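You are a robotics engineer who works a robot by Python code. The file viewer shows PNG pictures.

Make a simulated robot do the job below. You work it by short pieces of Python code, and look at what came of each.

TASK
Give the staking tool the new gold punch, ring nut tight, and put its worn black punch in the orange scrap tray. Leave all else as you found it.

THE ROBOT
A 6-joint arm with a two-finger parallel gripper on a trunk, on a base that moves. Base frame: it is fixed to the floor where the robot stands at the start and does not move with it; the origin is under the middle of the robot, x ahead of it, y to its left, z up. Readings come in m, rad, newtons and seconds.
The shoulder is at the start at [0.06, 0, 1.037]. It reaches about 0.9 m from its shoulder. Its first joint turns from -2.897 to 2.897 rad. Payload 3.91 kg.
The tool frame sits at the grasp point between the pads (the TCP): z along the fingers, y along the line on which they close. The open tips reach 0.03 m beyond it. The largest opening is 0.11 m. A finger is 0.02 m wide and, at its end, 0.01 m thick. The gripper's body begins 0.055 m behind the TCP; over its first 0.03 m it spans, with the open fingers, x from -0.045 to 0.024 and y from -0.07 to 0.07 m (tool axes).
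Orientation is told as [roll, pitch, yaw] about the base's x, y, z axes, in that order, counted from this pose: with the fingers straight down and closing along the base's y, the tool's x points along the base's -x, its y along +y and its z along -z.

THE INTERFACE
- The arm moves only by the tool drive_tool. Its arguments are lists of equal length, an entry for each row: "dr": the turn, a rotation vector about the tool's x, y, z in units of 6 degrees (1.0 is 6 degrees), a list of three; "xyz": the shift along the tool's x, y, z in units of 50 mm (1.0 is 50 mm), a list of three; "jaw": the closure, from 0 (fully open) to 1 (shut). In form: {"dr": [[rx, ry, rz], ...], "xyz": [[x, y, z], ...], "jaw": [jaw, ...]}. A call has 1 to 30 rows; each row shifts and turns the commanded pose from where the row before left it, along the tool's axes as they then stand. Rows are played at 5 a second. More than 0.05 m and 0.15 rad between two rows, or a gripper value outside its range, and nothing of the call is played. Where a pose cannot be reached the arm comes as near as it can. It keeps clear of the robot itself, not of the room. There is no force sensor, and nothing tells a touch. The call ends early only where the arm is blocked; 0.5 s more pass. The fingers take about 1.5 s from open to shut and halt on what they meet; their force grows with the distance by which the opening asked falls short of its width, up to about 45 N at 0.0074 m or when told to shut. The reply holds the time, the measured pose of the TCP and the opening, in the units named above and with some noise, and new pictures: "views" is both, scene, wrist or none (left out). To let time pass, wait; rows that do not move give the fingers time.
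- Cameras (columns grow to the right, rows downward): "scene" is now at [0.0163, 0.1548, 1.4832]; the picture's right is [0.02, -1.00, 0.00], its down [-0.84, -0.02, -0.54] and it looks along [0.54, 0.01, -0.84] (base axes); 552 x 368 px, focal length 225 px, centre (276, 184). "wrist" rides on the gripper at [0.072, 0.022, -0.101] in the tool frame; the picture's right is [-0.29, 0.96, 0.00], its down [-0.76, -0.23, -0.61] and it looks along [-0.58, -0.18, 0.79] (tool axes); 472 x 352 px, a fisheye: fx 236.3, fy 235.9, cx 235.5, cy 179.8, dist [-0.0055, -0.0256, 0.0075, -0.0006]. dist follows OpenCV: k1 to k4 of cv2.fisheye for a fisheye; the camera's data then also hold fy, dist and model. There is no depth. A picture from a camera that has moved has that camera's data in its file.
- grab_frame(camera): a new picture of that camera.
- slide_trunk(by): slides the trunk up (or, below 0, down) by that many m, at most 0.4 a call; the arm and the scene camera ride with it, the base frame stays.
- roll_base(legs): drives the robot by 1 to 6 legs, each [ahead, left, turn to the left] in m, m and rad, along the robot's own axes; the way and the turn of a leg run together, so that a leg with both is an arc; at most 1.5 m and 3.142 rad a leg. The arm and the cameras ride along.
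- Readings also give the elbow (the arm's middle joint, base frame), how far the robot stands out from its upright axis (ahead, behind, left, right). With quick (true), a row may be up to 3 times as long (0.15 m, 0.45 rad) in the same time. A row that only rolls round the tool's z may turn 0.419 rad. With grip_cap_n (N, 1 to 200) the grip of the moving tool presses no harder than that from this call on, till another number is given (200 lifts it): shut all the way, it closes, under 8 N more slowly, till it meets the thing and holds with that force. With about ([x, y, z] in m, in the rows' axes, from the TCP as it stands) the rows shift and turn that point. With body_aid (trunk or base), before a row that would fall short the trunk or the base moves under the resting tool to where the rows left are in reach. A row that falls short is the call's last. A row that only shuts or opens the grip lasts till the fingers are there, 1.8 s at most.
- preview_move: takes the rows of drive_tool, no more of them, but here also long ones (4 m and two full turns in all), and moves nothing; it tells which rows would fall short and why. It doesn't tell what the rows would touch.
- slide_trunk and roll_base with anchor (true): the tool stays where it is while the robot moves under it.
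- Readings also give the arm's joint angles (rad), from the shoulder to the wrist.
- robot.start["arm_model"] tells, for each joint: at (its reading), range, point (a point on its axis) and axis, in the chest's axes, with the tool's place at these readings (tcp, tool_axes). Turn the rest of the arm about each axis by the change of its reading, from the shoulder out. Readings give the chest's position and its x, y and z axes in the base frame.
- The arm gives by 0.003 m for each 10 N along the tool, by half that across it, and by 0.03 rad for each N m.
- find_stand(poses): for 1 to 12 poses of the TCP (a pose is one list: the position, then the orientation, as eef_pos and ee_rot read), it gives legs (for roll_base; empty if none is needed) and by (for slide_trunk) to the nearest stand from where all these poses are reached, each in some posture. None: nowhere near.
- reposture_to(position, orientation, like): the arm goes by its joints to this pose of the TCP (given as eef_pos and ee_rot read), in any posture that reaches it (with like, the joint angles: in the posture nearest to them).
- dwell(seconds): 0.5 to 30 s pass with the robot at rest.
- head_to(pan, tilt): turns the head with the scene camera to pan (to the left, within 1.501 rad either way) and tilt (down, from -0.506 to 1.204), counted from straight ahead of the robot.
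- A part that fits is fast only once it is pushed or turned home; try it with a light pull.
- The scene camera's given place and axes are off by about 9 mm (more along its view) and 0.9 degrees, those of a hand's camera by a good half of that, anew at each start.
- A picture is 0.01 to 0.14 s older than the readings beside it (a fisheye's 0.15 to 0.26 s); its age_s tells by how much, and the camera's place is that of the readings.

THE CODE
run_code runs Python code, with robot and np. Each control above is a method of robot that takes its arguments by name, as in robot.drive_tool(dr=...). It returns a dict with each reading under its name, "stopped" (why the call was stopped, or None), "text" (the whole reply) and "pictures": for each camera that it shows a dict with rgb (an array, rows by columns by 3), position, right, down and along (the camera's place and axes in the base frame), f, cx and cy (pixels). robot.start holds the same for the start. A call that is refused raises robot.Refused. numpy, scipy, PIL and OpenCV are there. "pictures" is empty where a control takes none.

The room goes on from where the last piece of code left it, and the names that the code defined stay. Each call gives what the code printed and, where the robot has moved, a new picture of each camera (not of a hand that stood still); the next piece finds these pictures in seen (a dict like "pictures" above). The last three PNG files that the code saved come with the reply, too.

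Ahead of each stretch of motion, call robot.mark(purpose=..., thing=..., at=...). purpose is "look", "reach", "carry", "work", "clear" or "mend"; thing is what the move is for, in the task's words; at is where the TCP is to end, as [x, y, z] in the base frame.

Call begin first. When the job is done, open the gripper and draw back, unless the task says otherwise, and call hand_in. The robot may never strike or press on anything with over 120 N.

Request:
begin()

```text
The code runs in /workdir/runs/start0.
time_s: 0.0
eef_pos: [0.3397, -0.1016, 1.1584]
ee_rot: [0.001, 0.001, -0.001]
opening: 0.1103
joint angles: [0.353, -0.021, 0.0, 1.609, 0.0, 1.552, -0.353]
elbow: [0.0252, 0.0155, 1.4028]
trunk travel left (down, up): [-0.477, 0.113]
robot x, y, heading: [0.001, -0.0045, -0.0]
stands out: [0.389, 0.296, 0.296, 0.296]
chest position: [0.0005, 0.0004, 1.0375]
chest axes: [[1.0, 0.0, -0.0001], [0.0, 1.0, -0.0003], [0.0001, 0.0003, 1.0]]
head pan, tilt: [0.019, 1.005]
at 0 s; pictures: scene, wrist
```

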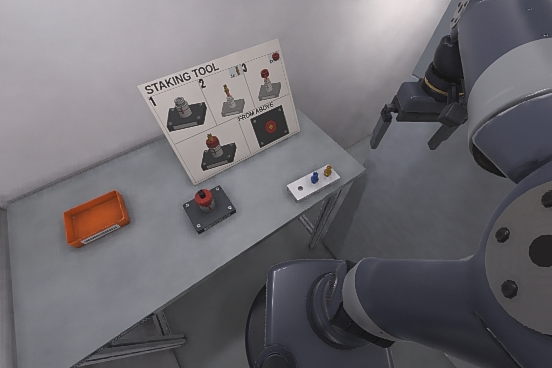

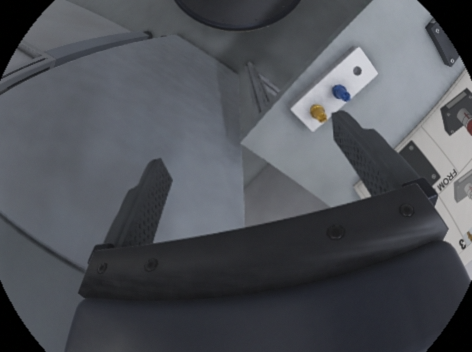

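```python
from PIL import Image
import cv2, json
print(robot.start.keys())
print({k:v for k,v in robot.start.items() if k not in ('pictures','text')})
for c,p in robot.start['pictures'].items():
    print(c,{k:v for k,v in p.items() if k!='rgb'})
def crop(p,box,s,name):
    im=Image.fromarray(p['rgb'] if isinstance(p,dict) else p).crop(box)
    im=im.resize((im.width*s,im.height*s),Image.LANCZOS); im.save(name)
S0=robot.start['pictures']['scene']; W0=robot.start['pictures']['wrist']
crop(S0,(130,30,310,190),6,'a.png')
crop(S0,(170,150,350,250),7,'b.png')
crop(W0,(272,0,472,260),4,'c.png')
```

```text
dict_keys(['stopped', 'text', 'time_s', 'eef_pos', 'ee_rot', 'opening', 'joint angles', 'elbow', 'trunk travel left (down, up)', 'robot x, y, heading', 'stands out', 'chest position', 'chest axes', 'head pan, tilt', 'pictures', 'arm_model'])
{'stopped': None, 'time_s': 0.0, 'eef_pos': [0.3397, -0.1016, 1.1584], 'ee_rot': [0.001, 0.001, -0.001], 'opening': 0.1103, 'joint angles': [0.353, -0.021, 0.0, 1.609, 0.0, 1.552, -0.353], 'elbow': [0.0252, 0.0155, 1.4028], 'trunk travel left (down, up)': [-0.477, 0.113], 'robot x, y, heading': [0.001, -0.0045, -0.0], 'stands out': [0.389, 0.296, 0.296, 0.296], 'chest position': [0.0005, 0.0004, 1.0375], 'chest axes': [[1.0, 0.0, -0.0001], [0.0, 1.0, -0.0003], [0.0001, 0.0003, 1.0]], 'head pan, tilt': [0.019, 1.005], 'arm_model': {'at': [0.35186, -0.02025, 0.0, 1.60937, -0.00017, 1.55247, -0.35186], 'range': [[-2.86234, 2.86234], [-1.46608, 2.05949], [0.0, 0.0], [0.03491, 2.6529], [-2.86234, 2.86234], [-2.00713, 2.00713], [-3.00197, 3.00197]], 'point': [[0.0599, -0.0003, -0.1655], [0.0599, -0.0003, 0.0002], [0.0578, 0.0004, 0.1093], [0.0248, 0.0124, 0.3635], [0.1252, -0.0244, 0.3315], [0.3397, -0.1032, 0.3273], [0.3397, -0.1032, 0.2573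]], 'axis': [[0.0001, 0.0003, -1.0], [0.3447, 0.9387, 0.0003], [0.0, 0.0, 0.0], [0.3447, 0.9387, 0.0003], [0.9386, -0.3446, -0.0184], [0.3447, 0.9387, 0.0002], [0.0001, 0.0002, -1.0]], 'slides': [False, False, False, False, False, False, False], 'tcp': [0.3397, -0.1031, 0.1223], 'tool_axes': [[-1.0, 0.0, -0.0001], [0.0, 1.0, 0.0002], [0.0001, 0.0002, -1.0]]}}
scene {'position': array([0.0163, 0.1548, 1.4832]), 'right': array([ 1.960e-02, -9.998e-01,  3.000e-04]), 'down': array([-0.8443, -0.0167, -0.5357]), 'along': array([ 0.5356,  0.0102, -0.8444]), 'f': 225.4, 'cx': 276.0, 'cy': 184.0, 'age_s': 0.038}
wrist {'position': array([ 0.2711, -0.0799,  1.2598]), 'right': array([ 2.907e-01,  9.568e-01, -4.000e-04]), 'down': array([ 0.7593, -0.2305,  0.6085]), 'along': array([ 0.5821, -0.1772, -0.7935]), 'f': 236.3, 'cx': 235.5, 'cy': 179.8, 'fy': 235.9, 'dist': array([-0.0055, -0.0256,  0.0075, -0.0006]), 'model': 'fisheye', 'age_s': 0.179}
at 0 s; pictures: a.png, b.png, c.png
```

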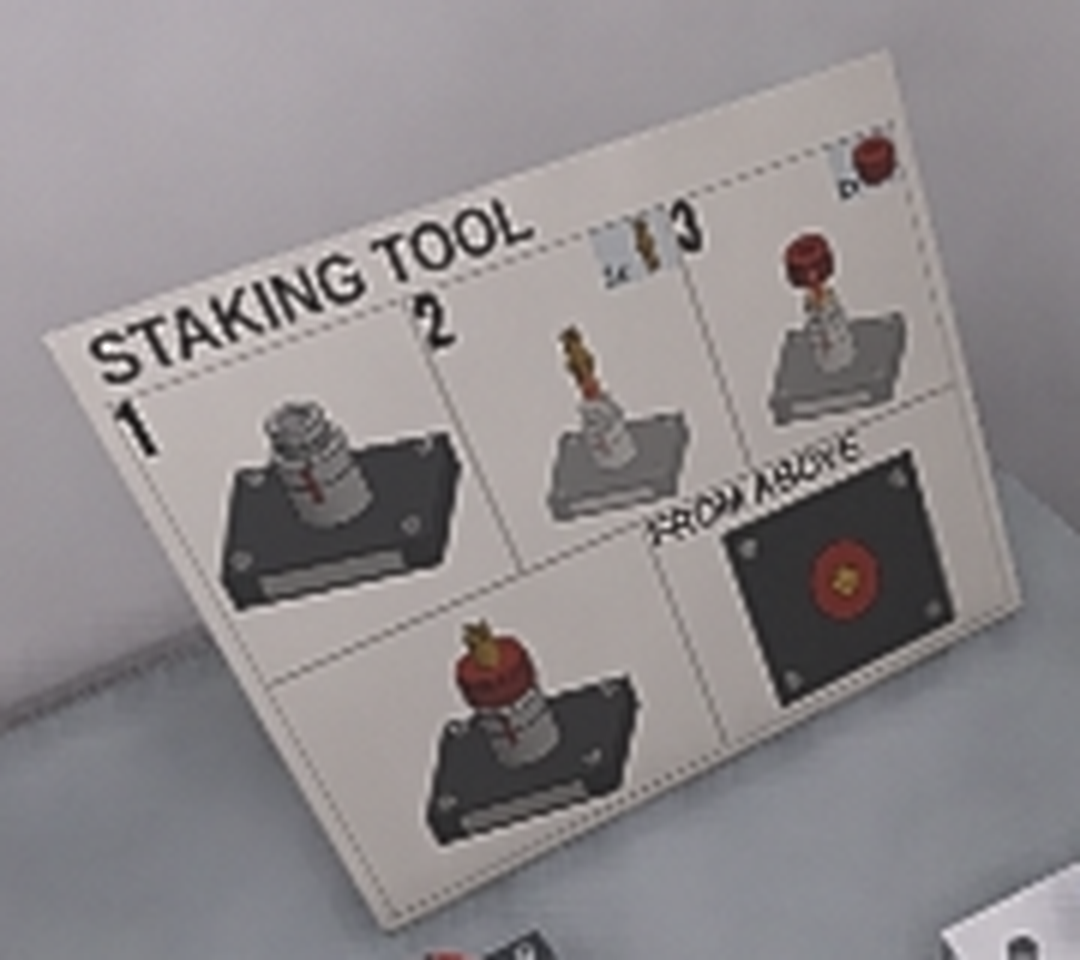

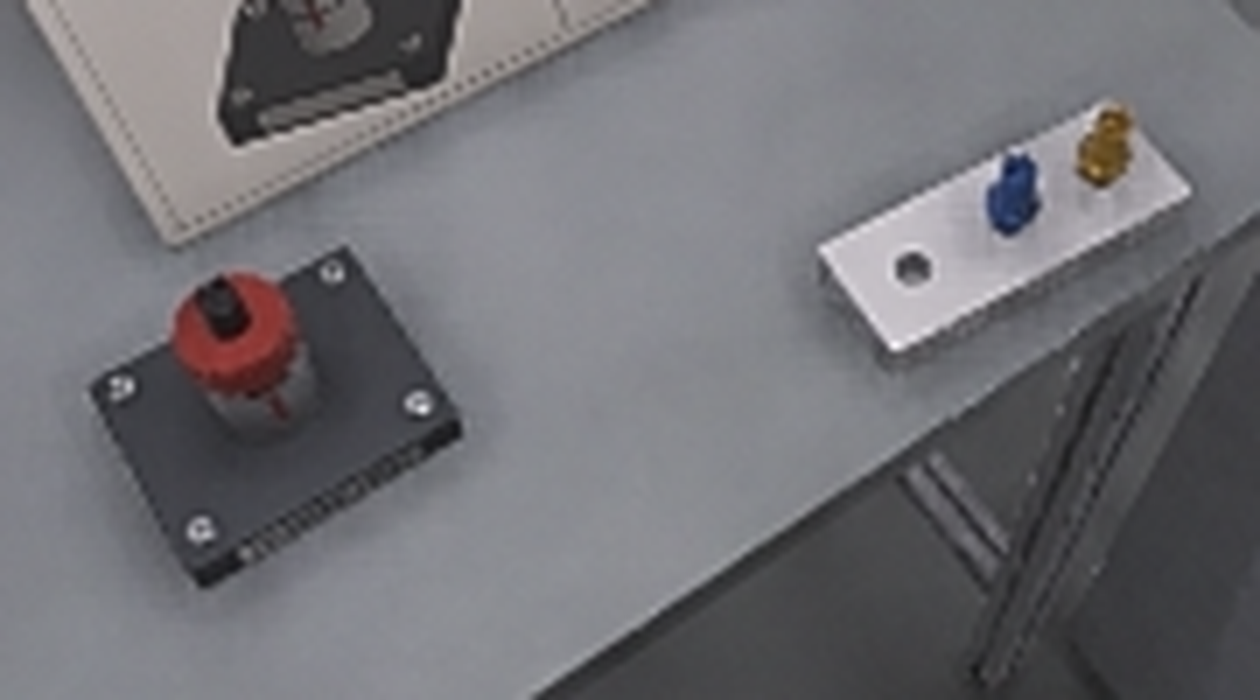

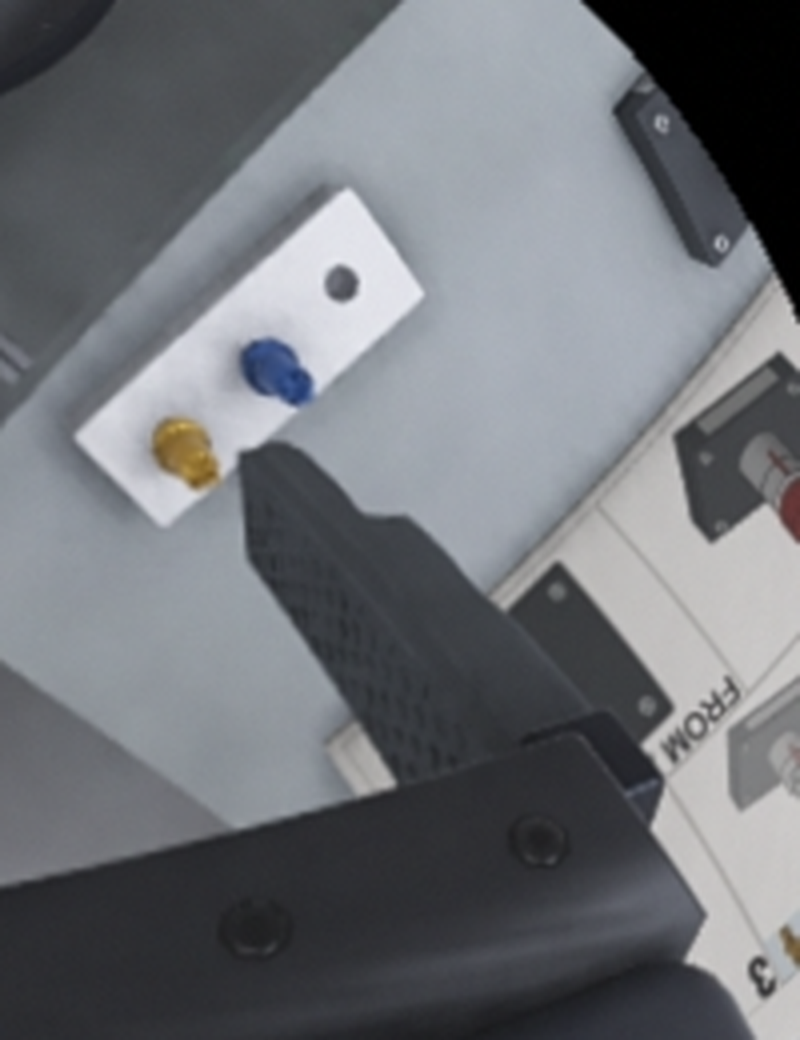

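```python
from scipy.spatial.transform import Rotation as Rot
np.set_printoptions(precision=4,suppress=True)
def ray(p,u,v):
    if p.get('model')=='fisheye':
        K=np.array([[p['f'],0,p['cx']],[0,p['fy'],p['cy']],[0,0,1]])
        xd=(u-p['cx'])/p['f']; yd=(v-p['cy'])/p['fy']; td=np.hypot(xd,yd); k=p['dist']; t=td
        for i in range(20):
            f=t*(1+k[0]*t**2+k[1]*t**4+k[2]*t**6+k[3]*t**8)-td
            df=1+3*k[0]*t**2+5*k[1]*t**4+7*k[2]*t**6+9*k[3]*t**8
            t-=f/df
        s=np.sin(t)/max(td,1e-9); d=np.array([xd*s,yd*s,np.cos(t)])
    else:
        d=np.array([(u-p['cx'])/p['f'],(v-p['cy'])/p['f'],1.0])
    w=d[0]*np.array(p['right'])+d[1]*np.array(p['down'])+d[2]*np.array(p['along'])
    return np.array(p['position']),w/np.linalg.norm(w)
def proj(p,X):
    X=np.atleast_2d(X)-np.array(p['position'])
    x=X@np.array(p['right']);y=X@np.array(p['down']);z=X@np.array(p['along'])
    if p.get('model')=='fisheye':
        r=np.hypot(x,y);t=np.arctan2(r,z);k=p['dist']
        td=t*(1+k[0]*t**2+k[1]*t**4+k[2]*t**6+k[3]*t**8)
        s=td/np.maximum(r,1e-9)
        return np.stack([p['cx']+p['f']*x*s,p['cy']+p['fy']*y*s],1)
    return np.stack([p['cx']+p['f']*x/z,p['cy']+p['f']*y/z],1)
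def tri(obs):
    A=np.zeros((3,3));b=np.zeros(3);rs=[]
    for p,u,v in obs:
        o,d=ray(p,u,v);M=np.eye(3)-np.outer(d,d);A+=M;b+=M@o;rs.append((o,M))
    X=np.linalg.solve(A,b)
    return X,[round(float(np.linalg.norm(M@(X-o))),4) for o,M in rs]
def onz(p,u,v,z):
    o,d=ray(p,u,v);return o+d*(z-o[2])/d[2]
def uc(x,y,box,s): return (box[0]+(x+.5)/s-.5, box[1]+(y+.5)/s-.5)
sb=lambda x,y:uc(x,y,(170,150),7)
wb=lambda x,y:uc(x,y,(272,0),4)
for n,s,w in [('c1',(818,250),(424,294)),('c2',(893,350),(347,187)),('c3',(1192,188),(75,436)),('c4',(1108,98),(165,527)),('hole',(912,268),(341,283)),('goldtop',(1116,120),(203,472)),('bluetop',(1018,165),(295,387)),('screwFR',(420,403),(661,123)),('screwBR',(333,270),(721,243)),('signBR',(170+0,0),(0,0))][:-1]:
    print(n,*tri([(S0,*sb(*s)),(W0,*wb(*w))]))
def avg(cam,n=8):
    ps=[robot.grab_frame(camera=cam)['pictures'][cam] for i in range(n)]
    p=dict(ps[-1]);p['rgb']=np.clip(np.mean([q['rgb'].astype(float) for q in ps],0)+.5,0,255).astype(np.uint8)
    for k in ('position','right','down','along'): p[k]=np.mean([q[k] for q in ps],0)
    return p
r=robot.grab_frame(camera='scene');print(r['text'])
```

```text
c1 [0.3835 0.1311 0.9032] [0.003, 0.003]
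c2 [0.3345 0.1    0.9022] [0.0024, 0.0024]
c3 [ 0.4163 -0.0346  0.9064] [0.0024, 0.0024]
c4 [ 0.4669 -0.0032  0.9054] [0.0024, 0.0024]
hole [0.3745 0.0905 0.9031] [0.0024, 0.0024]
goldtop [0.425  0.0056 0.945 ] [0.0029, 0.0029]
bluetop [0.4011 0.0482 0.9423] [0.0016, 0.0016]
screwFR [0.3055 0.2942 0.9038] [0.0025, 0.0025]
screwBR [0.3672 0.3392 0.9049] [0.0021, 0.0021]
taken
at 0 s; pictures: none, as the robot has not moved
```

```python
S1=avg('scene',12)
for n,s in [('FL',(201,529)),('FR',(420,403)),('BR',(333,270)),('BL',(121,386))]:
    print(n,onz(S0,*sb(*s),0.904))
for z in (0.95,0.96,0.97,0.98): print(z,onz(S0,*sb(236,326),z), onz(S0,*sb(217,295),z+0.015))
for n,s in [('tray1',(64,212)),('tray2',(116,191)),('tray3',(130,221)),('tray4',(68,246))]:
    print(n,onz(S0,*s,0.915))
for n,s in [('signBL',(194,185)),('signBR',(300,130)),('edge1',(366,170)),('edge2',(75,363)),('far',(9,204))]:
    print(n,onz(S0,*s,0.885))
crop(S1,(176,178,246,240),14,'a.png')
crop(S1,(280,155,350,210),14,'b.png')
crop(S1,(190,50,300,180),8,'c.png')
```

```text
FL [0.2466 0.3711 0.904 ]
FR [0.3028 0.2929 0.904 ]
BR [0.3654 0.3385 0.904 ]
BL [0.3081 0.4167 0.904 ]
0.95 [0.3117 0.3574 0.95  ] [0.3167 0.3615 0.965 ]
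0.96 [0.3061 0.3536 0.96  ] [0.3109 0.3575 0.975 ]
0.97 [0.3006 0.3498 0.97  ] [0.3051 0.3535 0.985 ]
0.98 [0.295 0.346 0.98 ] [0.2993 0.3496 0.995 ]
tray1 [0.2734 0.7462 0.915 ]
tray2 [0.3432 0.6294 0.915 ]
tray3 [0.2505 0.5539 0.915 ]
tray4 [0.1797 0.6865 0.915 ]
signBL [0.3869 0.4189 0.885 ]
signBR [0.6345 0.0777 0.885 ]
edge1 [ 0.4558 -0.1314  0.885 ]
edge2 [-0.0555  0.5733  0.885 ]
far [0.3096 0.9546 0.885 ]
at 0 s; pictures: a.png, b.png, c.png
```

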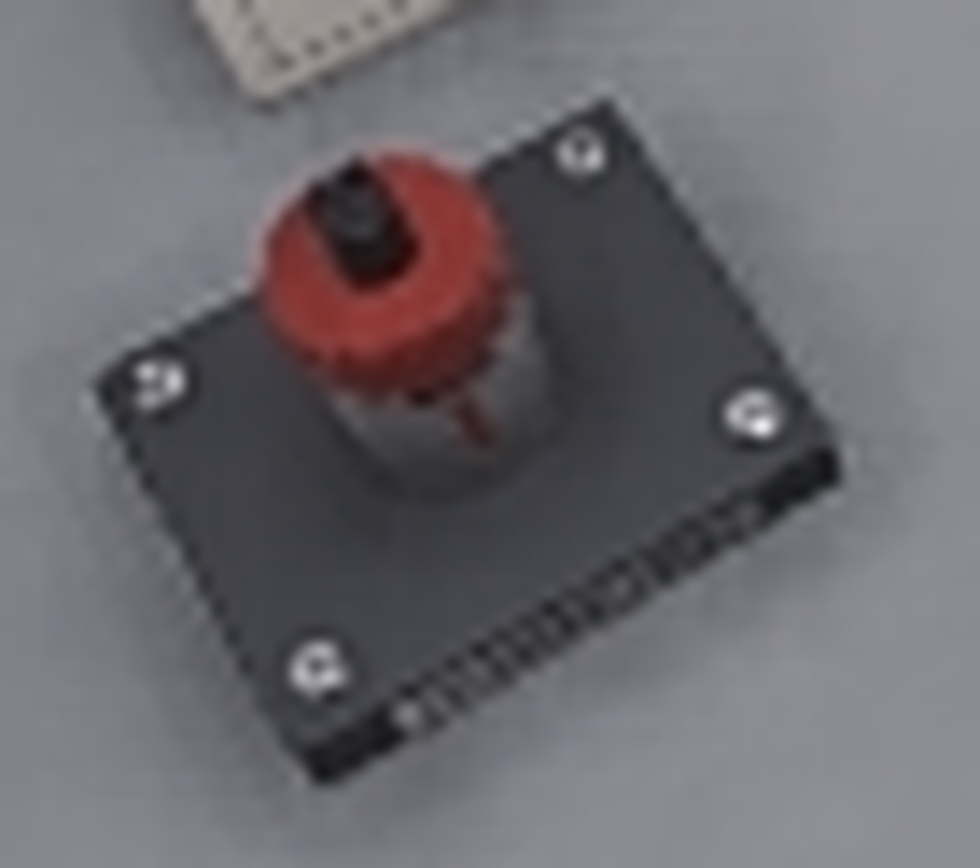

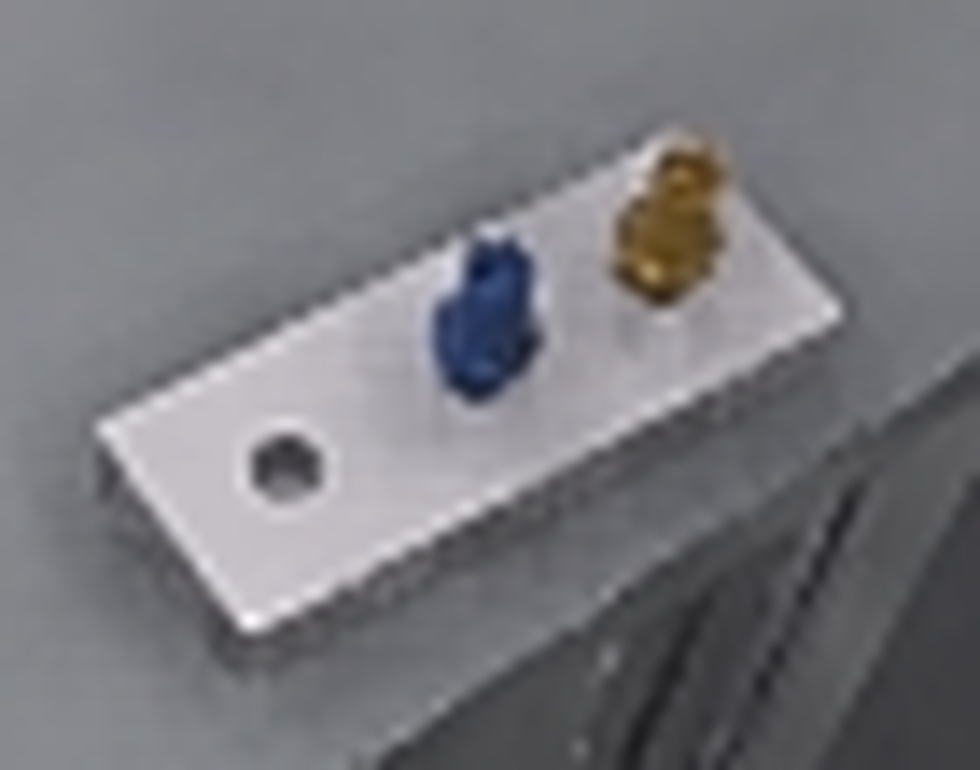

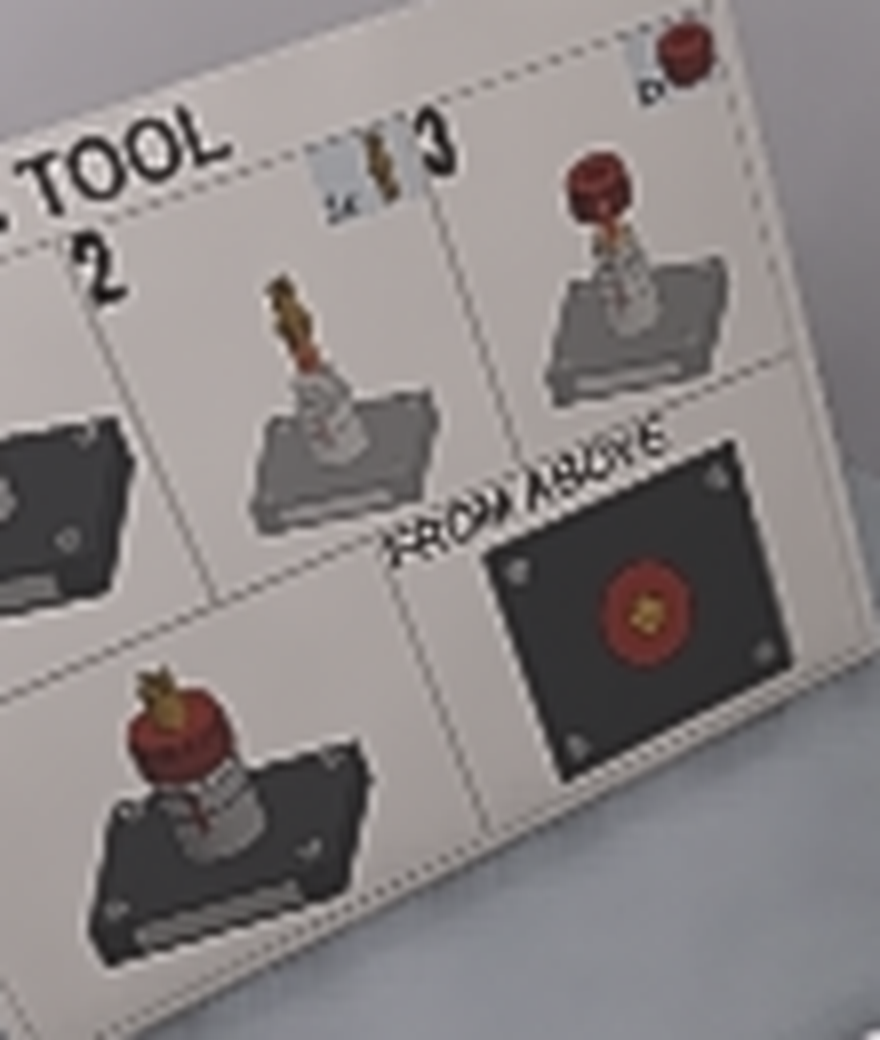

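```python
from scipy.optimize import least_squares
BL=onz(S0,194,185,0.885);BR=onz(S0,300,130.5,0.885)
e=(BR-BL)/np.linalg.norm(BR-BL); n=np.cross([0,0,1],e)
def res(x):
    up=x[0]*(np.sin(x[1])*n+np.cos(x[1])*np.array([0,0,1]))
    return np.r_[proj(S0,BL+up)[0]-(137,85.5),proj(S0,BR+up)[0]-(277.5,38)]
s=least_squares(res,[0.3,0.3]);print(s.x,s.fun,n,np.degrees(np.arctan2(n[1],n[0])))
R0=np.diag([-1.,1,-1])
def Rof(rpy): return Rot.from_euler('xyz',rpy).as_matrix()@R0
def Ryaw(y): return Rof([0,0,y])
class St: pass
st=St(); st.p=np.array(robot.start['eef_pos']); st.yaw=0.0; st.R=Ryaw(0); st.jaw=0.0
def mkrows(poses,p=None,R=None):
    p=st.p.copy() if p is None else p; R=st.R.copy() if R is None else R
    dr=[];xyz=[];jaw=[]
    for q,Q,j in poses:
        xyz.append((R.T@(np.array(q)-p)/0.05).tolist())
        dr.append((Rot.from_matrix(R.T@Q).as_rotvec()/np.radians(6)).tolist())
        jaw.append(float(j)); p=np.array(q,float);R=Q
    return dict(dr=dr,xyz=xyz,jaw=jaw)
def plan(wps,v=0.04,w=0.14,ease=True,smooth=0):
    # wps: list of (x,y,z,yaw,jaw); returns evenly paced rows with eased ends
    P=np.array([[*st.p,st.yaw,st.jaw]]+[list(x) for x in wps],float)
    for k in range(smooth):
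        if len(P)<3: break
        Q=[P[0]]
        for i in range(len(P)-1):
            a,b=P[i],P[i+1]
            if i>0: Q.append(.75*a+.25*b)
            if i<len(P)-2: Q.append(.25*a+.75*b)
        Q.append(P[-1]);P=np.array(Q)
    d=np.diff(P,axis=0)
    c=np.maximum(np.maximum(np.linalg.norm(d[:,:3],axis=1)/v,np.abs(d[:,3])/w),1e-6)
    s=np.r_[0,np.cumsum(c)];T=s[-1]
    if ease and T>1.5:
        N=int(np.ceil(T+1.0)); wt=np.ones(N);wt[0]=.5;wt[-1]=.5
    else:
        N=max(1,int(np.ceil(T))); wt=np.ones(N)
    t=np.cumsum(wt)/wt.sum()*T
    return np.stack([np.interp(t,s,P[:,i]) for i in range(5)],1)
log=[]
def play(rows,views='none',**kw):
    out=None
    for i in range(0,len(rows),30):
        ch=rows[i:i+30]
        a=mkrows([(r[:3],Ryaw(r[3]),r[4]) for r in ch])
        if views!='none' and i+30>=len(rows): a['views']=views
        out=robot.drive_tool(**a,**kw)
        r=ch[-1];st.p=np.array(r[:3]);st.yaw=r[3];st.R=Ryaw(r[3]);st.jaw=r[4]
        log.append(out)
        print('t',out['time_s'],'cmd',st.p,round(st.yaw,3),'meas',out['eef_pos'],out['ee_rot'],'open',out['opening'],'j7',out['joint angles'][-1],'stopped',out['stopped'])
        if out['stopped']: print(out['text']);break
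    return out
def prev(rows):
    print(robot.preview_move(**mkrows([(r[:3],Ryaw(r[3]),r[4]) for r in rows]))['text'])
rows=plan([(0.31,0.25,1.09,-1.1,0.2),(0.306,0.355,1.04,-1.9,0.25),(0.306,0.355,0.97,-1.9,0.25)])
print(len(rows));prev(rows)
```

```text
[0.3001 0.5205] [-0.3843  0.4863 -0.0896 -0.2715] [ 0.8122  0.5834 -0.    ] 35.68882655262252
18
every row is in reach
at 0 s; pictures: scene, wrist
```

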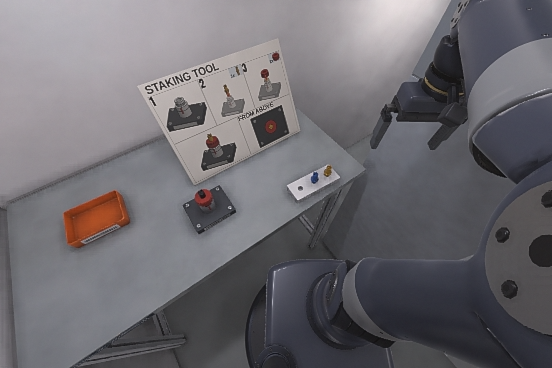

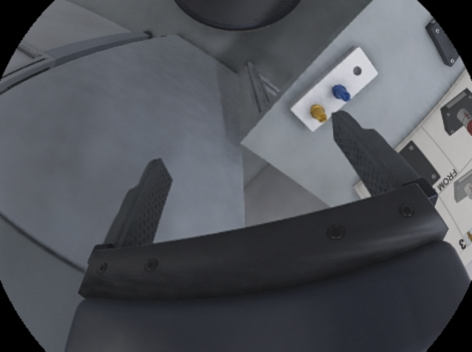

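```python
robot.mark(purpose='reach',thing='ring nut',at=[0.306,0.355,0.955])
o=play(plan([(0.312,0.28,1.06,-1.35,0.2)]))
W1=avg('wrist',6);print({k:v for k,v in W1.items() if k!='rgb'})
uv=proj(W1,[0.306,0.355,0.95])[0];print(uv)
u,v=uv.astype(int);crop(W1,(u-90,v-80,u+90,v+80),6,'a.png')
```

```text
t 3.5 cmd [0.312 0.28  1.06 ] -1.35 meas [0.3093, 0.2741, 1.0634] [0.0, 0.002, -1.351] open 0.0876 j7 2.18 stopped None
{'position': array([0.3183, 0.3491, 1.165 ]), 'right': array([ 0.9973, -0.0727, -0.0014]), 'down': array([-0.057 , -0.7933,  0.6062]), 'along': array([-0.0452, -0.6044, -0.7954]), 'f': 236.3, 'cx': 235.5, 'cy': 179.8, 'fy': 235.9, 'dist': array([-0.0055, -0.0256,  0.0075, -0.0006]), 'model': 'fisheye', 'age_s': 0.159}
[220.9162  22.0334]
at 4 s; pictures: scene, wrist, a.png
```

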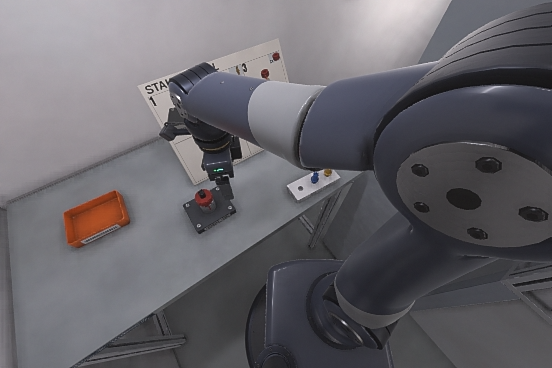

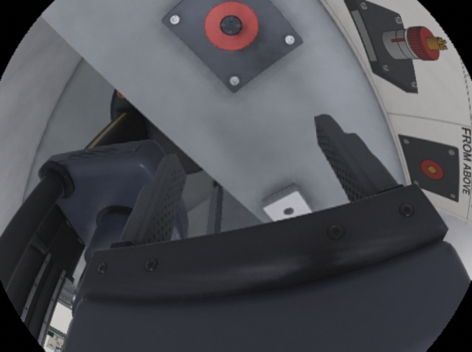

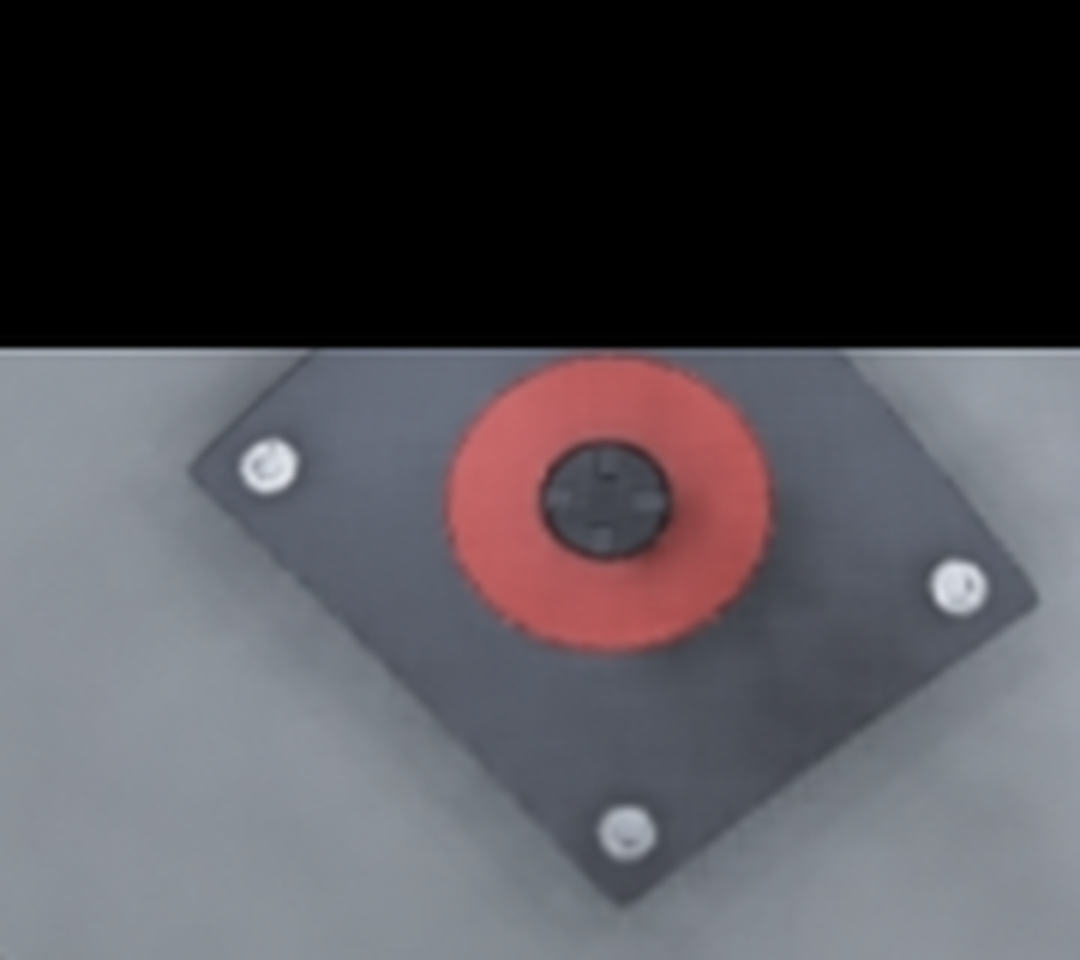

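```python
for i in range(4):
    r=robot.grab_frame(camera='wrist');print({k:v for k,v in r.items() if k!='pictures'}, r['pictures']['wrist']['position'])
print(o['text'])
print(robot.start['text'])
AM=robot.start['arm_model']
def fk(o):
    q=np.array(o['joint angles'])-np.array(AM['at'])
    p=np.array(AM['tcp']);R=np.array(AM['tool_axes']).T
    for i in range(6,-1,-1):
        a=np.array(AM['axis'][i]);
        if np.linalg.norm(a)<.5: continue
        M=Rot.from_rotvec(a/np.linalg.norm(a)*q[i]).as_matrix();c=np.array(AM['point'][i])
        p=c+M@(p-c);R=M@R
    C=np.array(o['chest axes']).T
    return np.array(o['chest position'])+C@p, C@R
print(fk(o),fk(robot.start))
```

```text
{'stopped': None, 'text': 'taken', 'taken': ''} [0.3183 0.3491 1.165 ]
{'stopped': None, 'text': 'taken', 'taken': ''} [0.3183 0.3491 1.165 ]
{'stopped': None, 'text': 'taken', 'taken': ''} [0.3183 0.3491 1.165 ]
{'stopped': None, 'text': 'taken', 'taken': ''} [0.3183 0.3491 1.165 ]
time_s: 3.5
eef_pos: [0.3093, 0.2741, 1.0634]
ee_rot: [0.0, 0.002, -1.351]
opening: 0.0876
joint angles: [-0.829, 0.244, 0.0, 1.63, 0.002, 1.265, 2.18]
elbow: [0.1007, 0.0437, 1.3986]
joints allow a turn about the tool's z of: [0.698, -5.061]
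trunk travel left (down, up): [-0.477, 0.113]
robot x, y, heading: [0.001, -0.0045, -0.0]
stands out: [0.37, 0.296, 0.376, 0.296]
chest position: [-0.0, 0.0005, 1.0372]
chest axes: [[1.0, 0.0, -0.0002], [0.0, 1.0, -0.0009], [0.0002, 0.0009, 1.0]]
head pan, tilt: [0.019, 1.005]
time_s: 0.0
eef_pos: [0.3397, -0.1016, 1.1584]
ee_rot: [0.001, 0.001, -0.001]
opening: 0.1103
joint angles: [0.353, -0.021, 0.0, 1.609, 0.0, 1.552, -0.353]
elbow: [0.0252, 0.0155, 1.4028]
trunk travel left (down, up): [-0.477, 0.113]
robot x, y, heading: [0.001, -0.0045, -0.0]
stands out: [0.389, 0.296, 0.296, 0.296]
chest position: [0.0005, 0.0004, 1.0375]
chest axes: [[1.0, 0.0, -0.0001], [0.0, 1.0, -0.0003], [0.0001, 0.0003, 1.0]]
head pan, tilt: [0.019, 1.005]
(array([0.3104, 0.2741, 1.0636]), array([[-0.2174,  0.9761,  0.0002],
       [ 0.9761,  0.2174,  0.0027],
       [ 0.0026,  0.0008, -1.    ]])) (array([ 0.3402, -0.103 ,  1.1601]), array([[-1.    ,  0.    ,  0.0016],
       [ 0.    ,  1.    , -0.0005],
       [-0.0016, -0.0005, -1.    ]]))
at 4 s; pictures: none, as the robot has not moved
```

```python
w1=lambda x,y:uc(x,y,(130,-58),6)
s1=lambda x,y:uc(x,y,(176,178),14)
for n,s,w in [('FL',(318,668),(269,465)),('FR',(755,413),(627,832)),('BR',(580,152),(958,587)),('nut',(385,252),(609,502)),('ptop',(352,200),(605,498))]:
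    print(n,*tri([(S1,*s1(*s)),(W1,*w1(*w))]),onz(W1,*w1(*w),0.904))
for n,w0,w in [('FR',(661,123),(627,832)),('BR',(721,243),(958,587))]:
    print(n,*tri([(W0,*wb(*w0)),(W1,*w1(*w))]))
a=onz(W1,*w1(445,505),0.96);b=onz(W1,*w1(773,505),0.96);print(a,b,np.linalg.norm(a-b))
a=onz(W1,*w1(540,500),0.96);b=onz(W1,*w1(672,500),0.96);print(a,b,np.linalg.norm(a-b))
crop(W1,(350,0,472,200),5,'a.png')
```

```text
FL [0.2512 0.371  0.8951] [0.0036, 0.0036] [0.255  0.3671 0.904 ]
FR [0.3088 0.2912 0.8993] [0.0046, 0.0046] [0.312  0.2887 0.904 ]
BR [0.3715 0.3372 0.8991] [0.005, 0.005] [0.374  0.3339 0.904 ]
nut [0.3127 0.3539 0.9546] [0.0033, 0.0033] [0.3135 0.3517 0.904 ]
ptop [0.3125 0.3544 0.9747] [0.0034, 0.0034] [0.3129 0.3525 0.904 ]
FR [0.3096 0.2902 0.9095] [0.0025, 0.0025]
BR [0.37   0.3345 0.911 ] [0.0025, 0.0025]
[0.2923 0.3531 0.96  ] [0.3367 0.3495 0.96  ] 0.04455855284629802
[0.3053 0.3523 0.96  ] [0.3231 0.3508 0.96  ] 0.01786375723781878
at 4 s; pictures: a.png
```

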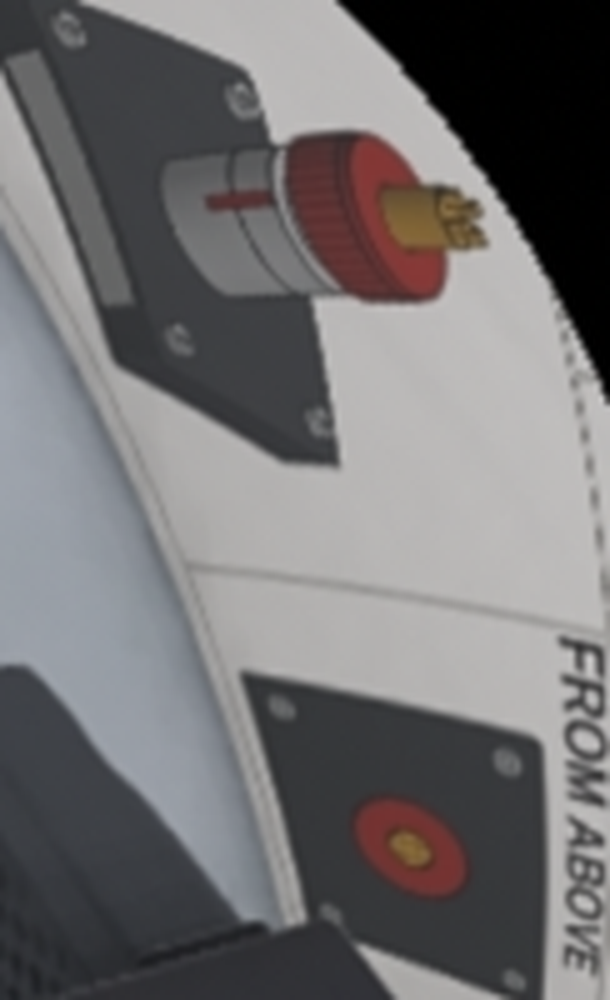

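```python
st.p=np.array(o['eef_pos'])
o=play(plan([(0.313,0.351,1.045,-1.8,0.3),(0.313,0.351,1.025,-1.9,0.3)],smooth=1,v=0.03));o2=o
print(o['text']);print(fk(o)[0])
W2=avg('wrist',6);print({k:v for k,v in W2.items() if k!='rgb'})
def look(p,X,name='a.png',h=80,s=6):
    u,v=proj(p,X)[0].astype(int);box=(u-h,v-h,u+h,v+h);crop(p,box,s,name);print('box',box,'s',s)
    return lambda x,y:uc(x,y,box,s)
w2=look(W2,[0.314,0.351,0.95],h=90)
```

```text
t 5.3 cmd [0.313 0.351 1.025] -1.9 meas [0.3139, 0.3569, 1.0221] [0.0, 0.0, -1.899] open 0.0772 j7 2.847 stopped None
time_s: 5.3
eef_pos: [0.3139, 0.3569, 1.0221]
ee_rot: [0.0, 0.0, -1.899]
opening: 0.0772
joint angles: [-0.948, 0.459, 0.0, 1.482, 0.0, 1.201, 2.847]
elbow: [0.137, 0.1096, 1.3774]
joints allow a turn about the tool's z of: [0.175, -5.76]
trunk travel left (down, up): [-0.477, 0.113]
robot x, y, heading: [0.001, -0.0045, -0.0]
stands out: [0.384, 0.296, 0.443, 0.296]
chest position: [0.0001, 0.0008, 1.0372]
chest axes: [[1.0, 0.0, -0.0003], [0.0, 1.0, -0.0013], [0.0003, 0.0013, 1.0]]
head pan, tilt: [0.019, 1.005]
[0.3148 0.3552 1.022 ]
{'position': array([0.3603, 0.4176, 1.123 ]), 'right': array([ 0.8117, -0.5841,  0.0002]), 'down': array([-0.4635, -0.644 ,  0.6085]), 'along': array([-0.3553, -0.4941, -0.7935]), 'f': 236.3, 'cx': 235.5, 'cy': 179.8, 'fy': 235.9, 'dist': array([-0.0055, -0.0256,  0.0075, -0.0006]), 'model': 'fisheye', 'age_s': 0.159}
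box (np.int64(147), np.int64(38), np.int64(327), np.int64(218)) s 6
at 5 s; pictures: scene, wrist, a.png
```

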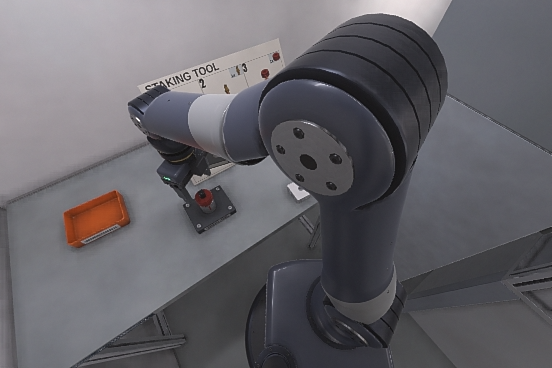

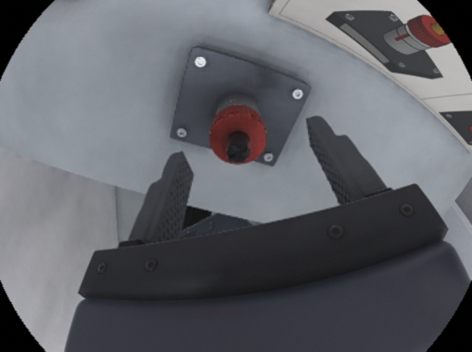

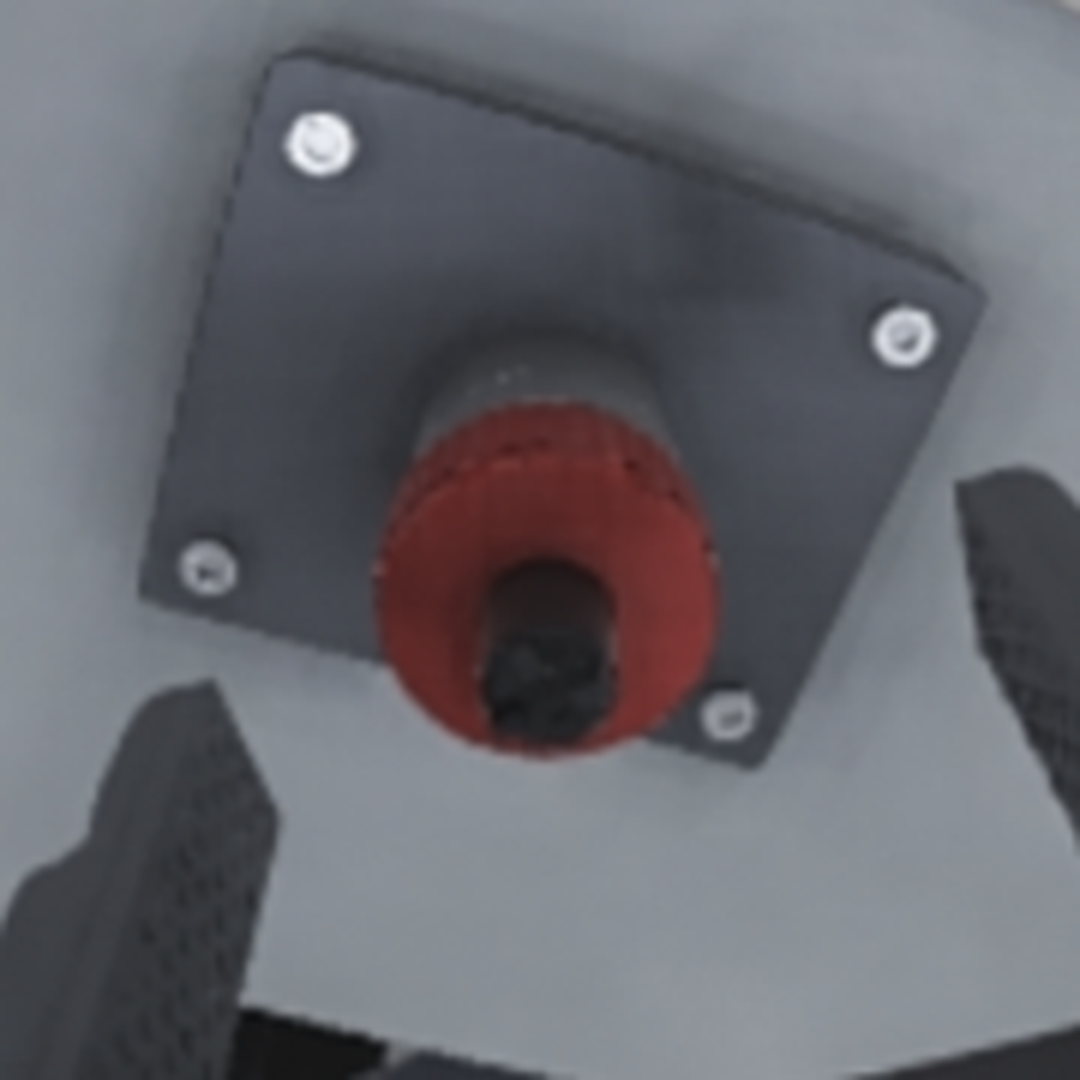

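```python
st.p=np.array([0.3157,0.3569,1.0216])
def camR(p): return np.stack([p['right'],p['down'],p['along']],1)
# nominal mount from pictures
Rm=np.mean([Rof(oo['ee_rot']).T@camR(p) for oo,p in [(robot.start,W0),(log[0],W1),(o2,W2)]],0)
Rm=Rot.from_matrix(Rm).as_matrix();print(Rm.T)
for oo,p in [(robot.start,W0),(log[0],W1),(o2,W2)]:
    R=camR(p)@Rm.T; print(Rot.from_matrix(R@R0.T).as_euler('xyz'),oo['ee_rot'],p['position']-R@np.array([0.072,0.022,-0.101]),oo['eef_pos'])
tm=np.array([0.072,0.022,-0.101])
def toolcam(Rm_,tm_):
    p=dict(W0);p['position']=tm_;p['right'],p['down'],p['along']=Rm_.T;return p
TC=toolcam(Rm,tm)
for nme,(x,y) in dict(L1=(213,680),L2=(278,815),R1=(957,485),R2=(980,650)).items():
    print(nme,w2(x,y),onz(TC,*w2(x,y),0.03))
for n,a,b in [('FL',(269,465),(208,567)),('FR',(627,832),(729,714)),('BR',(958,587),(904,336)),('nut',(609,502),(548,607))]:
    print(n,*tri([(W1,*w1(*a)),(W2,*w2(*b))]))
crop(W2,(120,100,380,250),5,'a.png')
```

```text
[[-0.2898  0.9571  0.0006]
 [-0.7595 -0.2296 -0.6086]
 [-0.5823 -0.1768  0.7935]]
[ 0.0002  0.     -0.001 ] [0.001, 0.001, -0.001] [ 0.3431 -0.1019  1.1588] [0.3397, -0.1016, 1.1584]
[ 0.0001  0.0032 -1.3496] [0.0, 0.002, -1.351] [0.3126 0.2743 1.0638] [0.3093, 0.2741, 1.0634]
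[ 0.0007 -0.0002 -1.9005] [0.0, 0.0, -1.899] [0.3162 0.3566 1.022 ] [0.3139, 0.3569, 1.0221]
L1 (np.float64(182.08333333333334), np.float64(150.91666666666669)) [ 0.0087 -0.0336  0.03  ]
L2 (np.float64(192.91666666666666), np.float64(173.41666666666666)) [-0.0103 -0.0338  0.03  ]
R1 (np.float64(306.08333333333337), np.float64(118.41666666666667)) [0.0086 0.0477 0.03  ]
R2 (np.float64(309.91666666666663), np.float64(145.91666666666669)) [-0.0115  0.0475  0.03  ]
FL [0.2566 0.3667 0.9111] [0.0001, 0.0001]
FR [0.3119 0.2905 0.9111] [0.0003, 0.0003]
BR [0.372  0.3346 0.9119] [0.0004, 0.0004]
nut [0.3147 0.351  0.9681] [0.0, 0.0]
at 5 s; pictures: a.png
```

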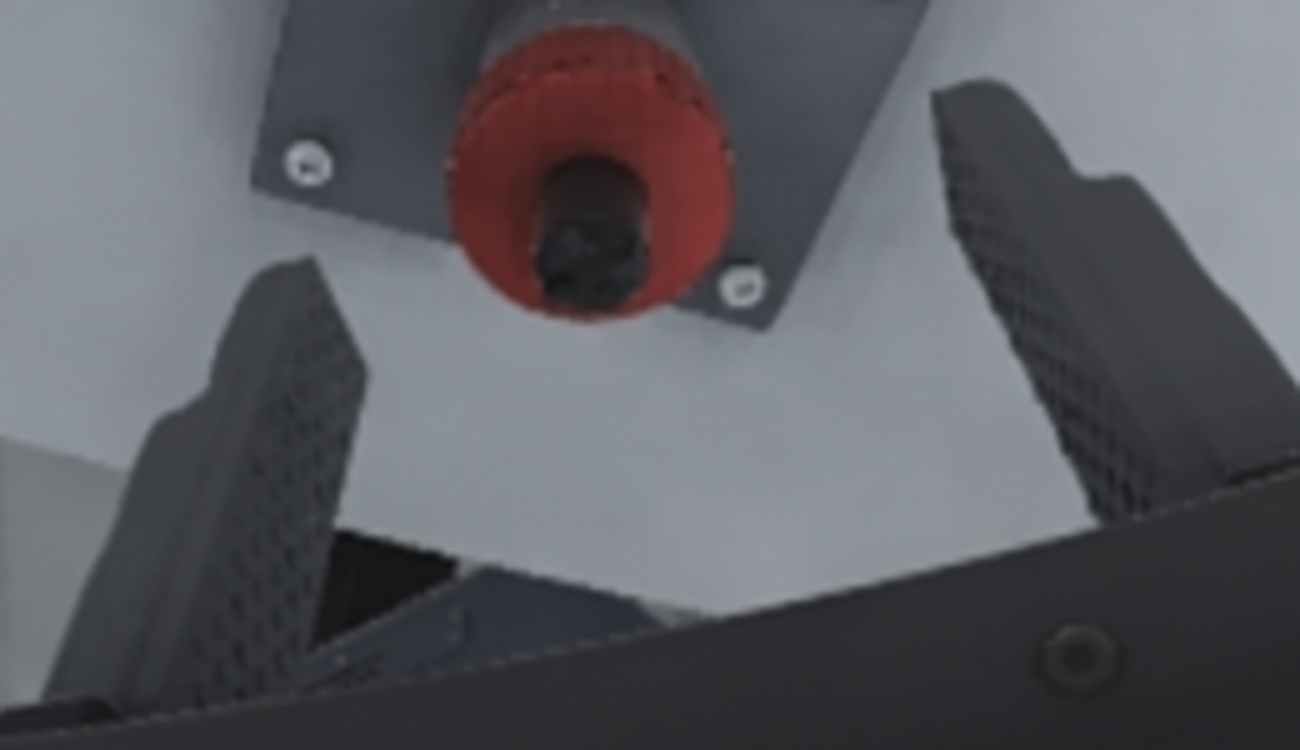

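```python
def tile(items,name,s=10,h=22,cols=4):
    ims=[];boxes=[]
    for p,(u,v) in items:
        u=int(round(u));v=int(round(v));box=(u-h,v-h,u+h,v+h);boxes.append(box)
        im=Image.fromarray(p['rgb']).crop(box).resize((2*h*s,2*h*s),Image.BICUBIC);ims.append(im)
    W=2*h*s;rows=(len(ims)+cols-1)//cols
    out=Image.new('RGB',(W*min(cols,len(ims)),W*rows))
    for i,im in enumerate(ims): out.paste(im,(W*(i%cols),W*(i//cols)))
    out.save(name)
    def f(x,y):
        i=int(y//W)*cols+int(x//W);return uc(x%W,y%W,boxes[i],s)
    return f
tf=tile([(W0,(165,168)),(W1,(178,163)),(W2,(187,162)),(W0,(335,123)),(W1,(319,128)),(W2,(310,131))],'a.png',s=9,h=22,cols=3)
```

```text
at 5 s; pictures: a.png
```

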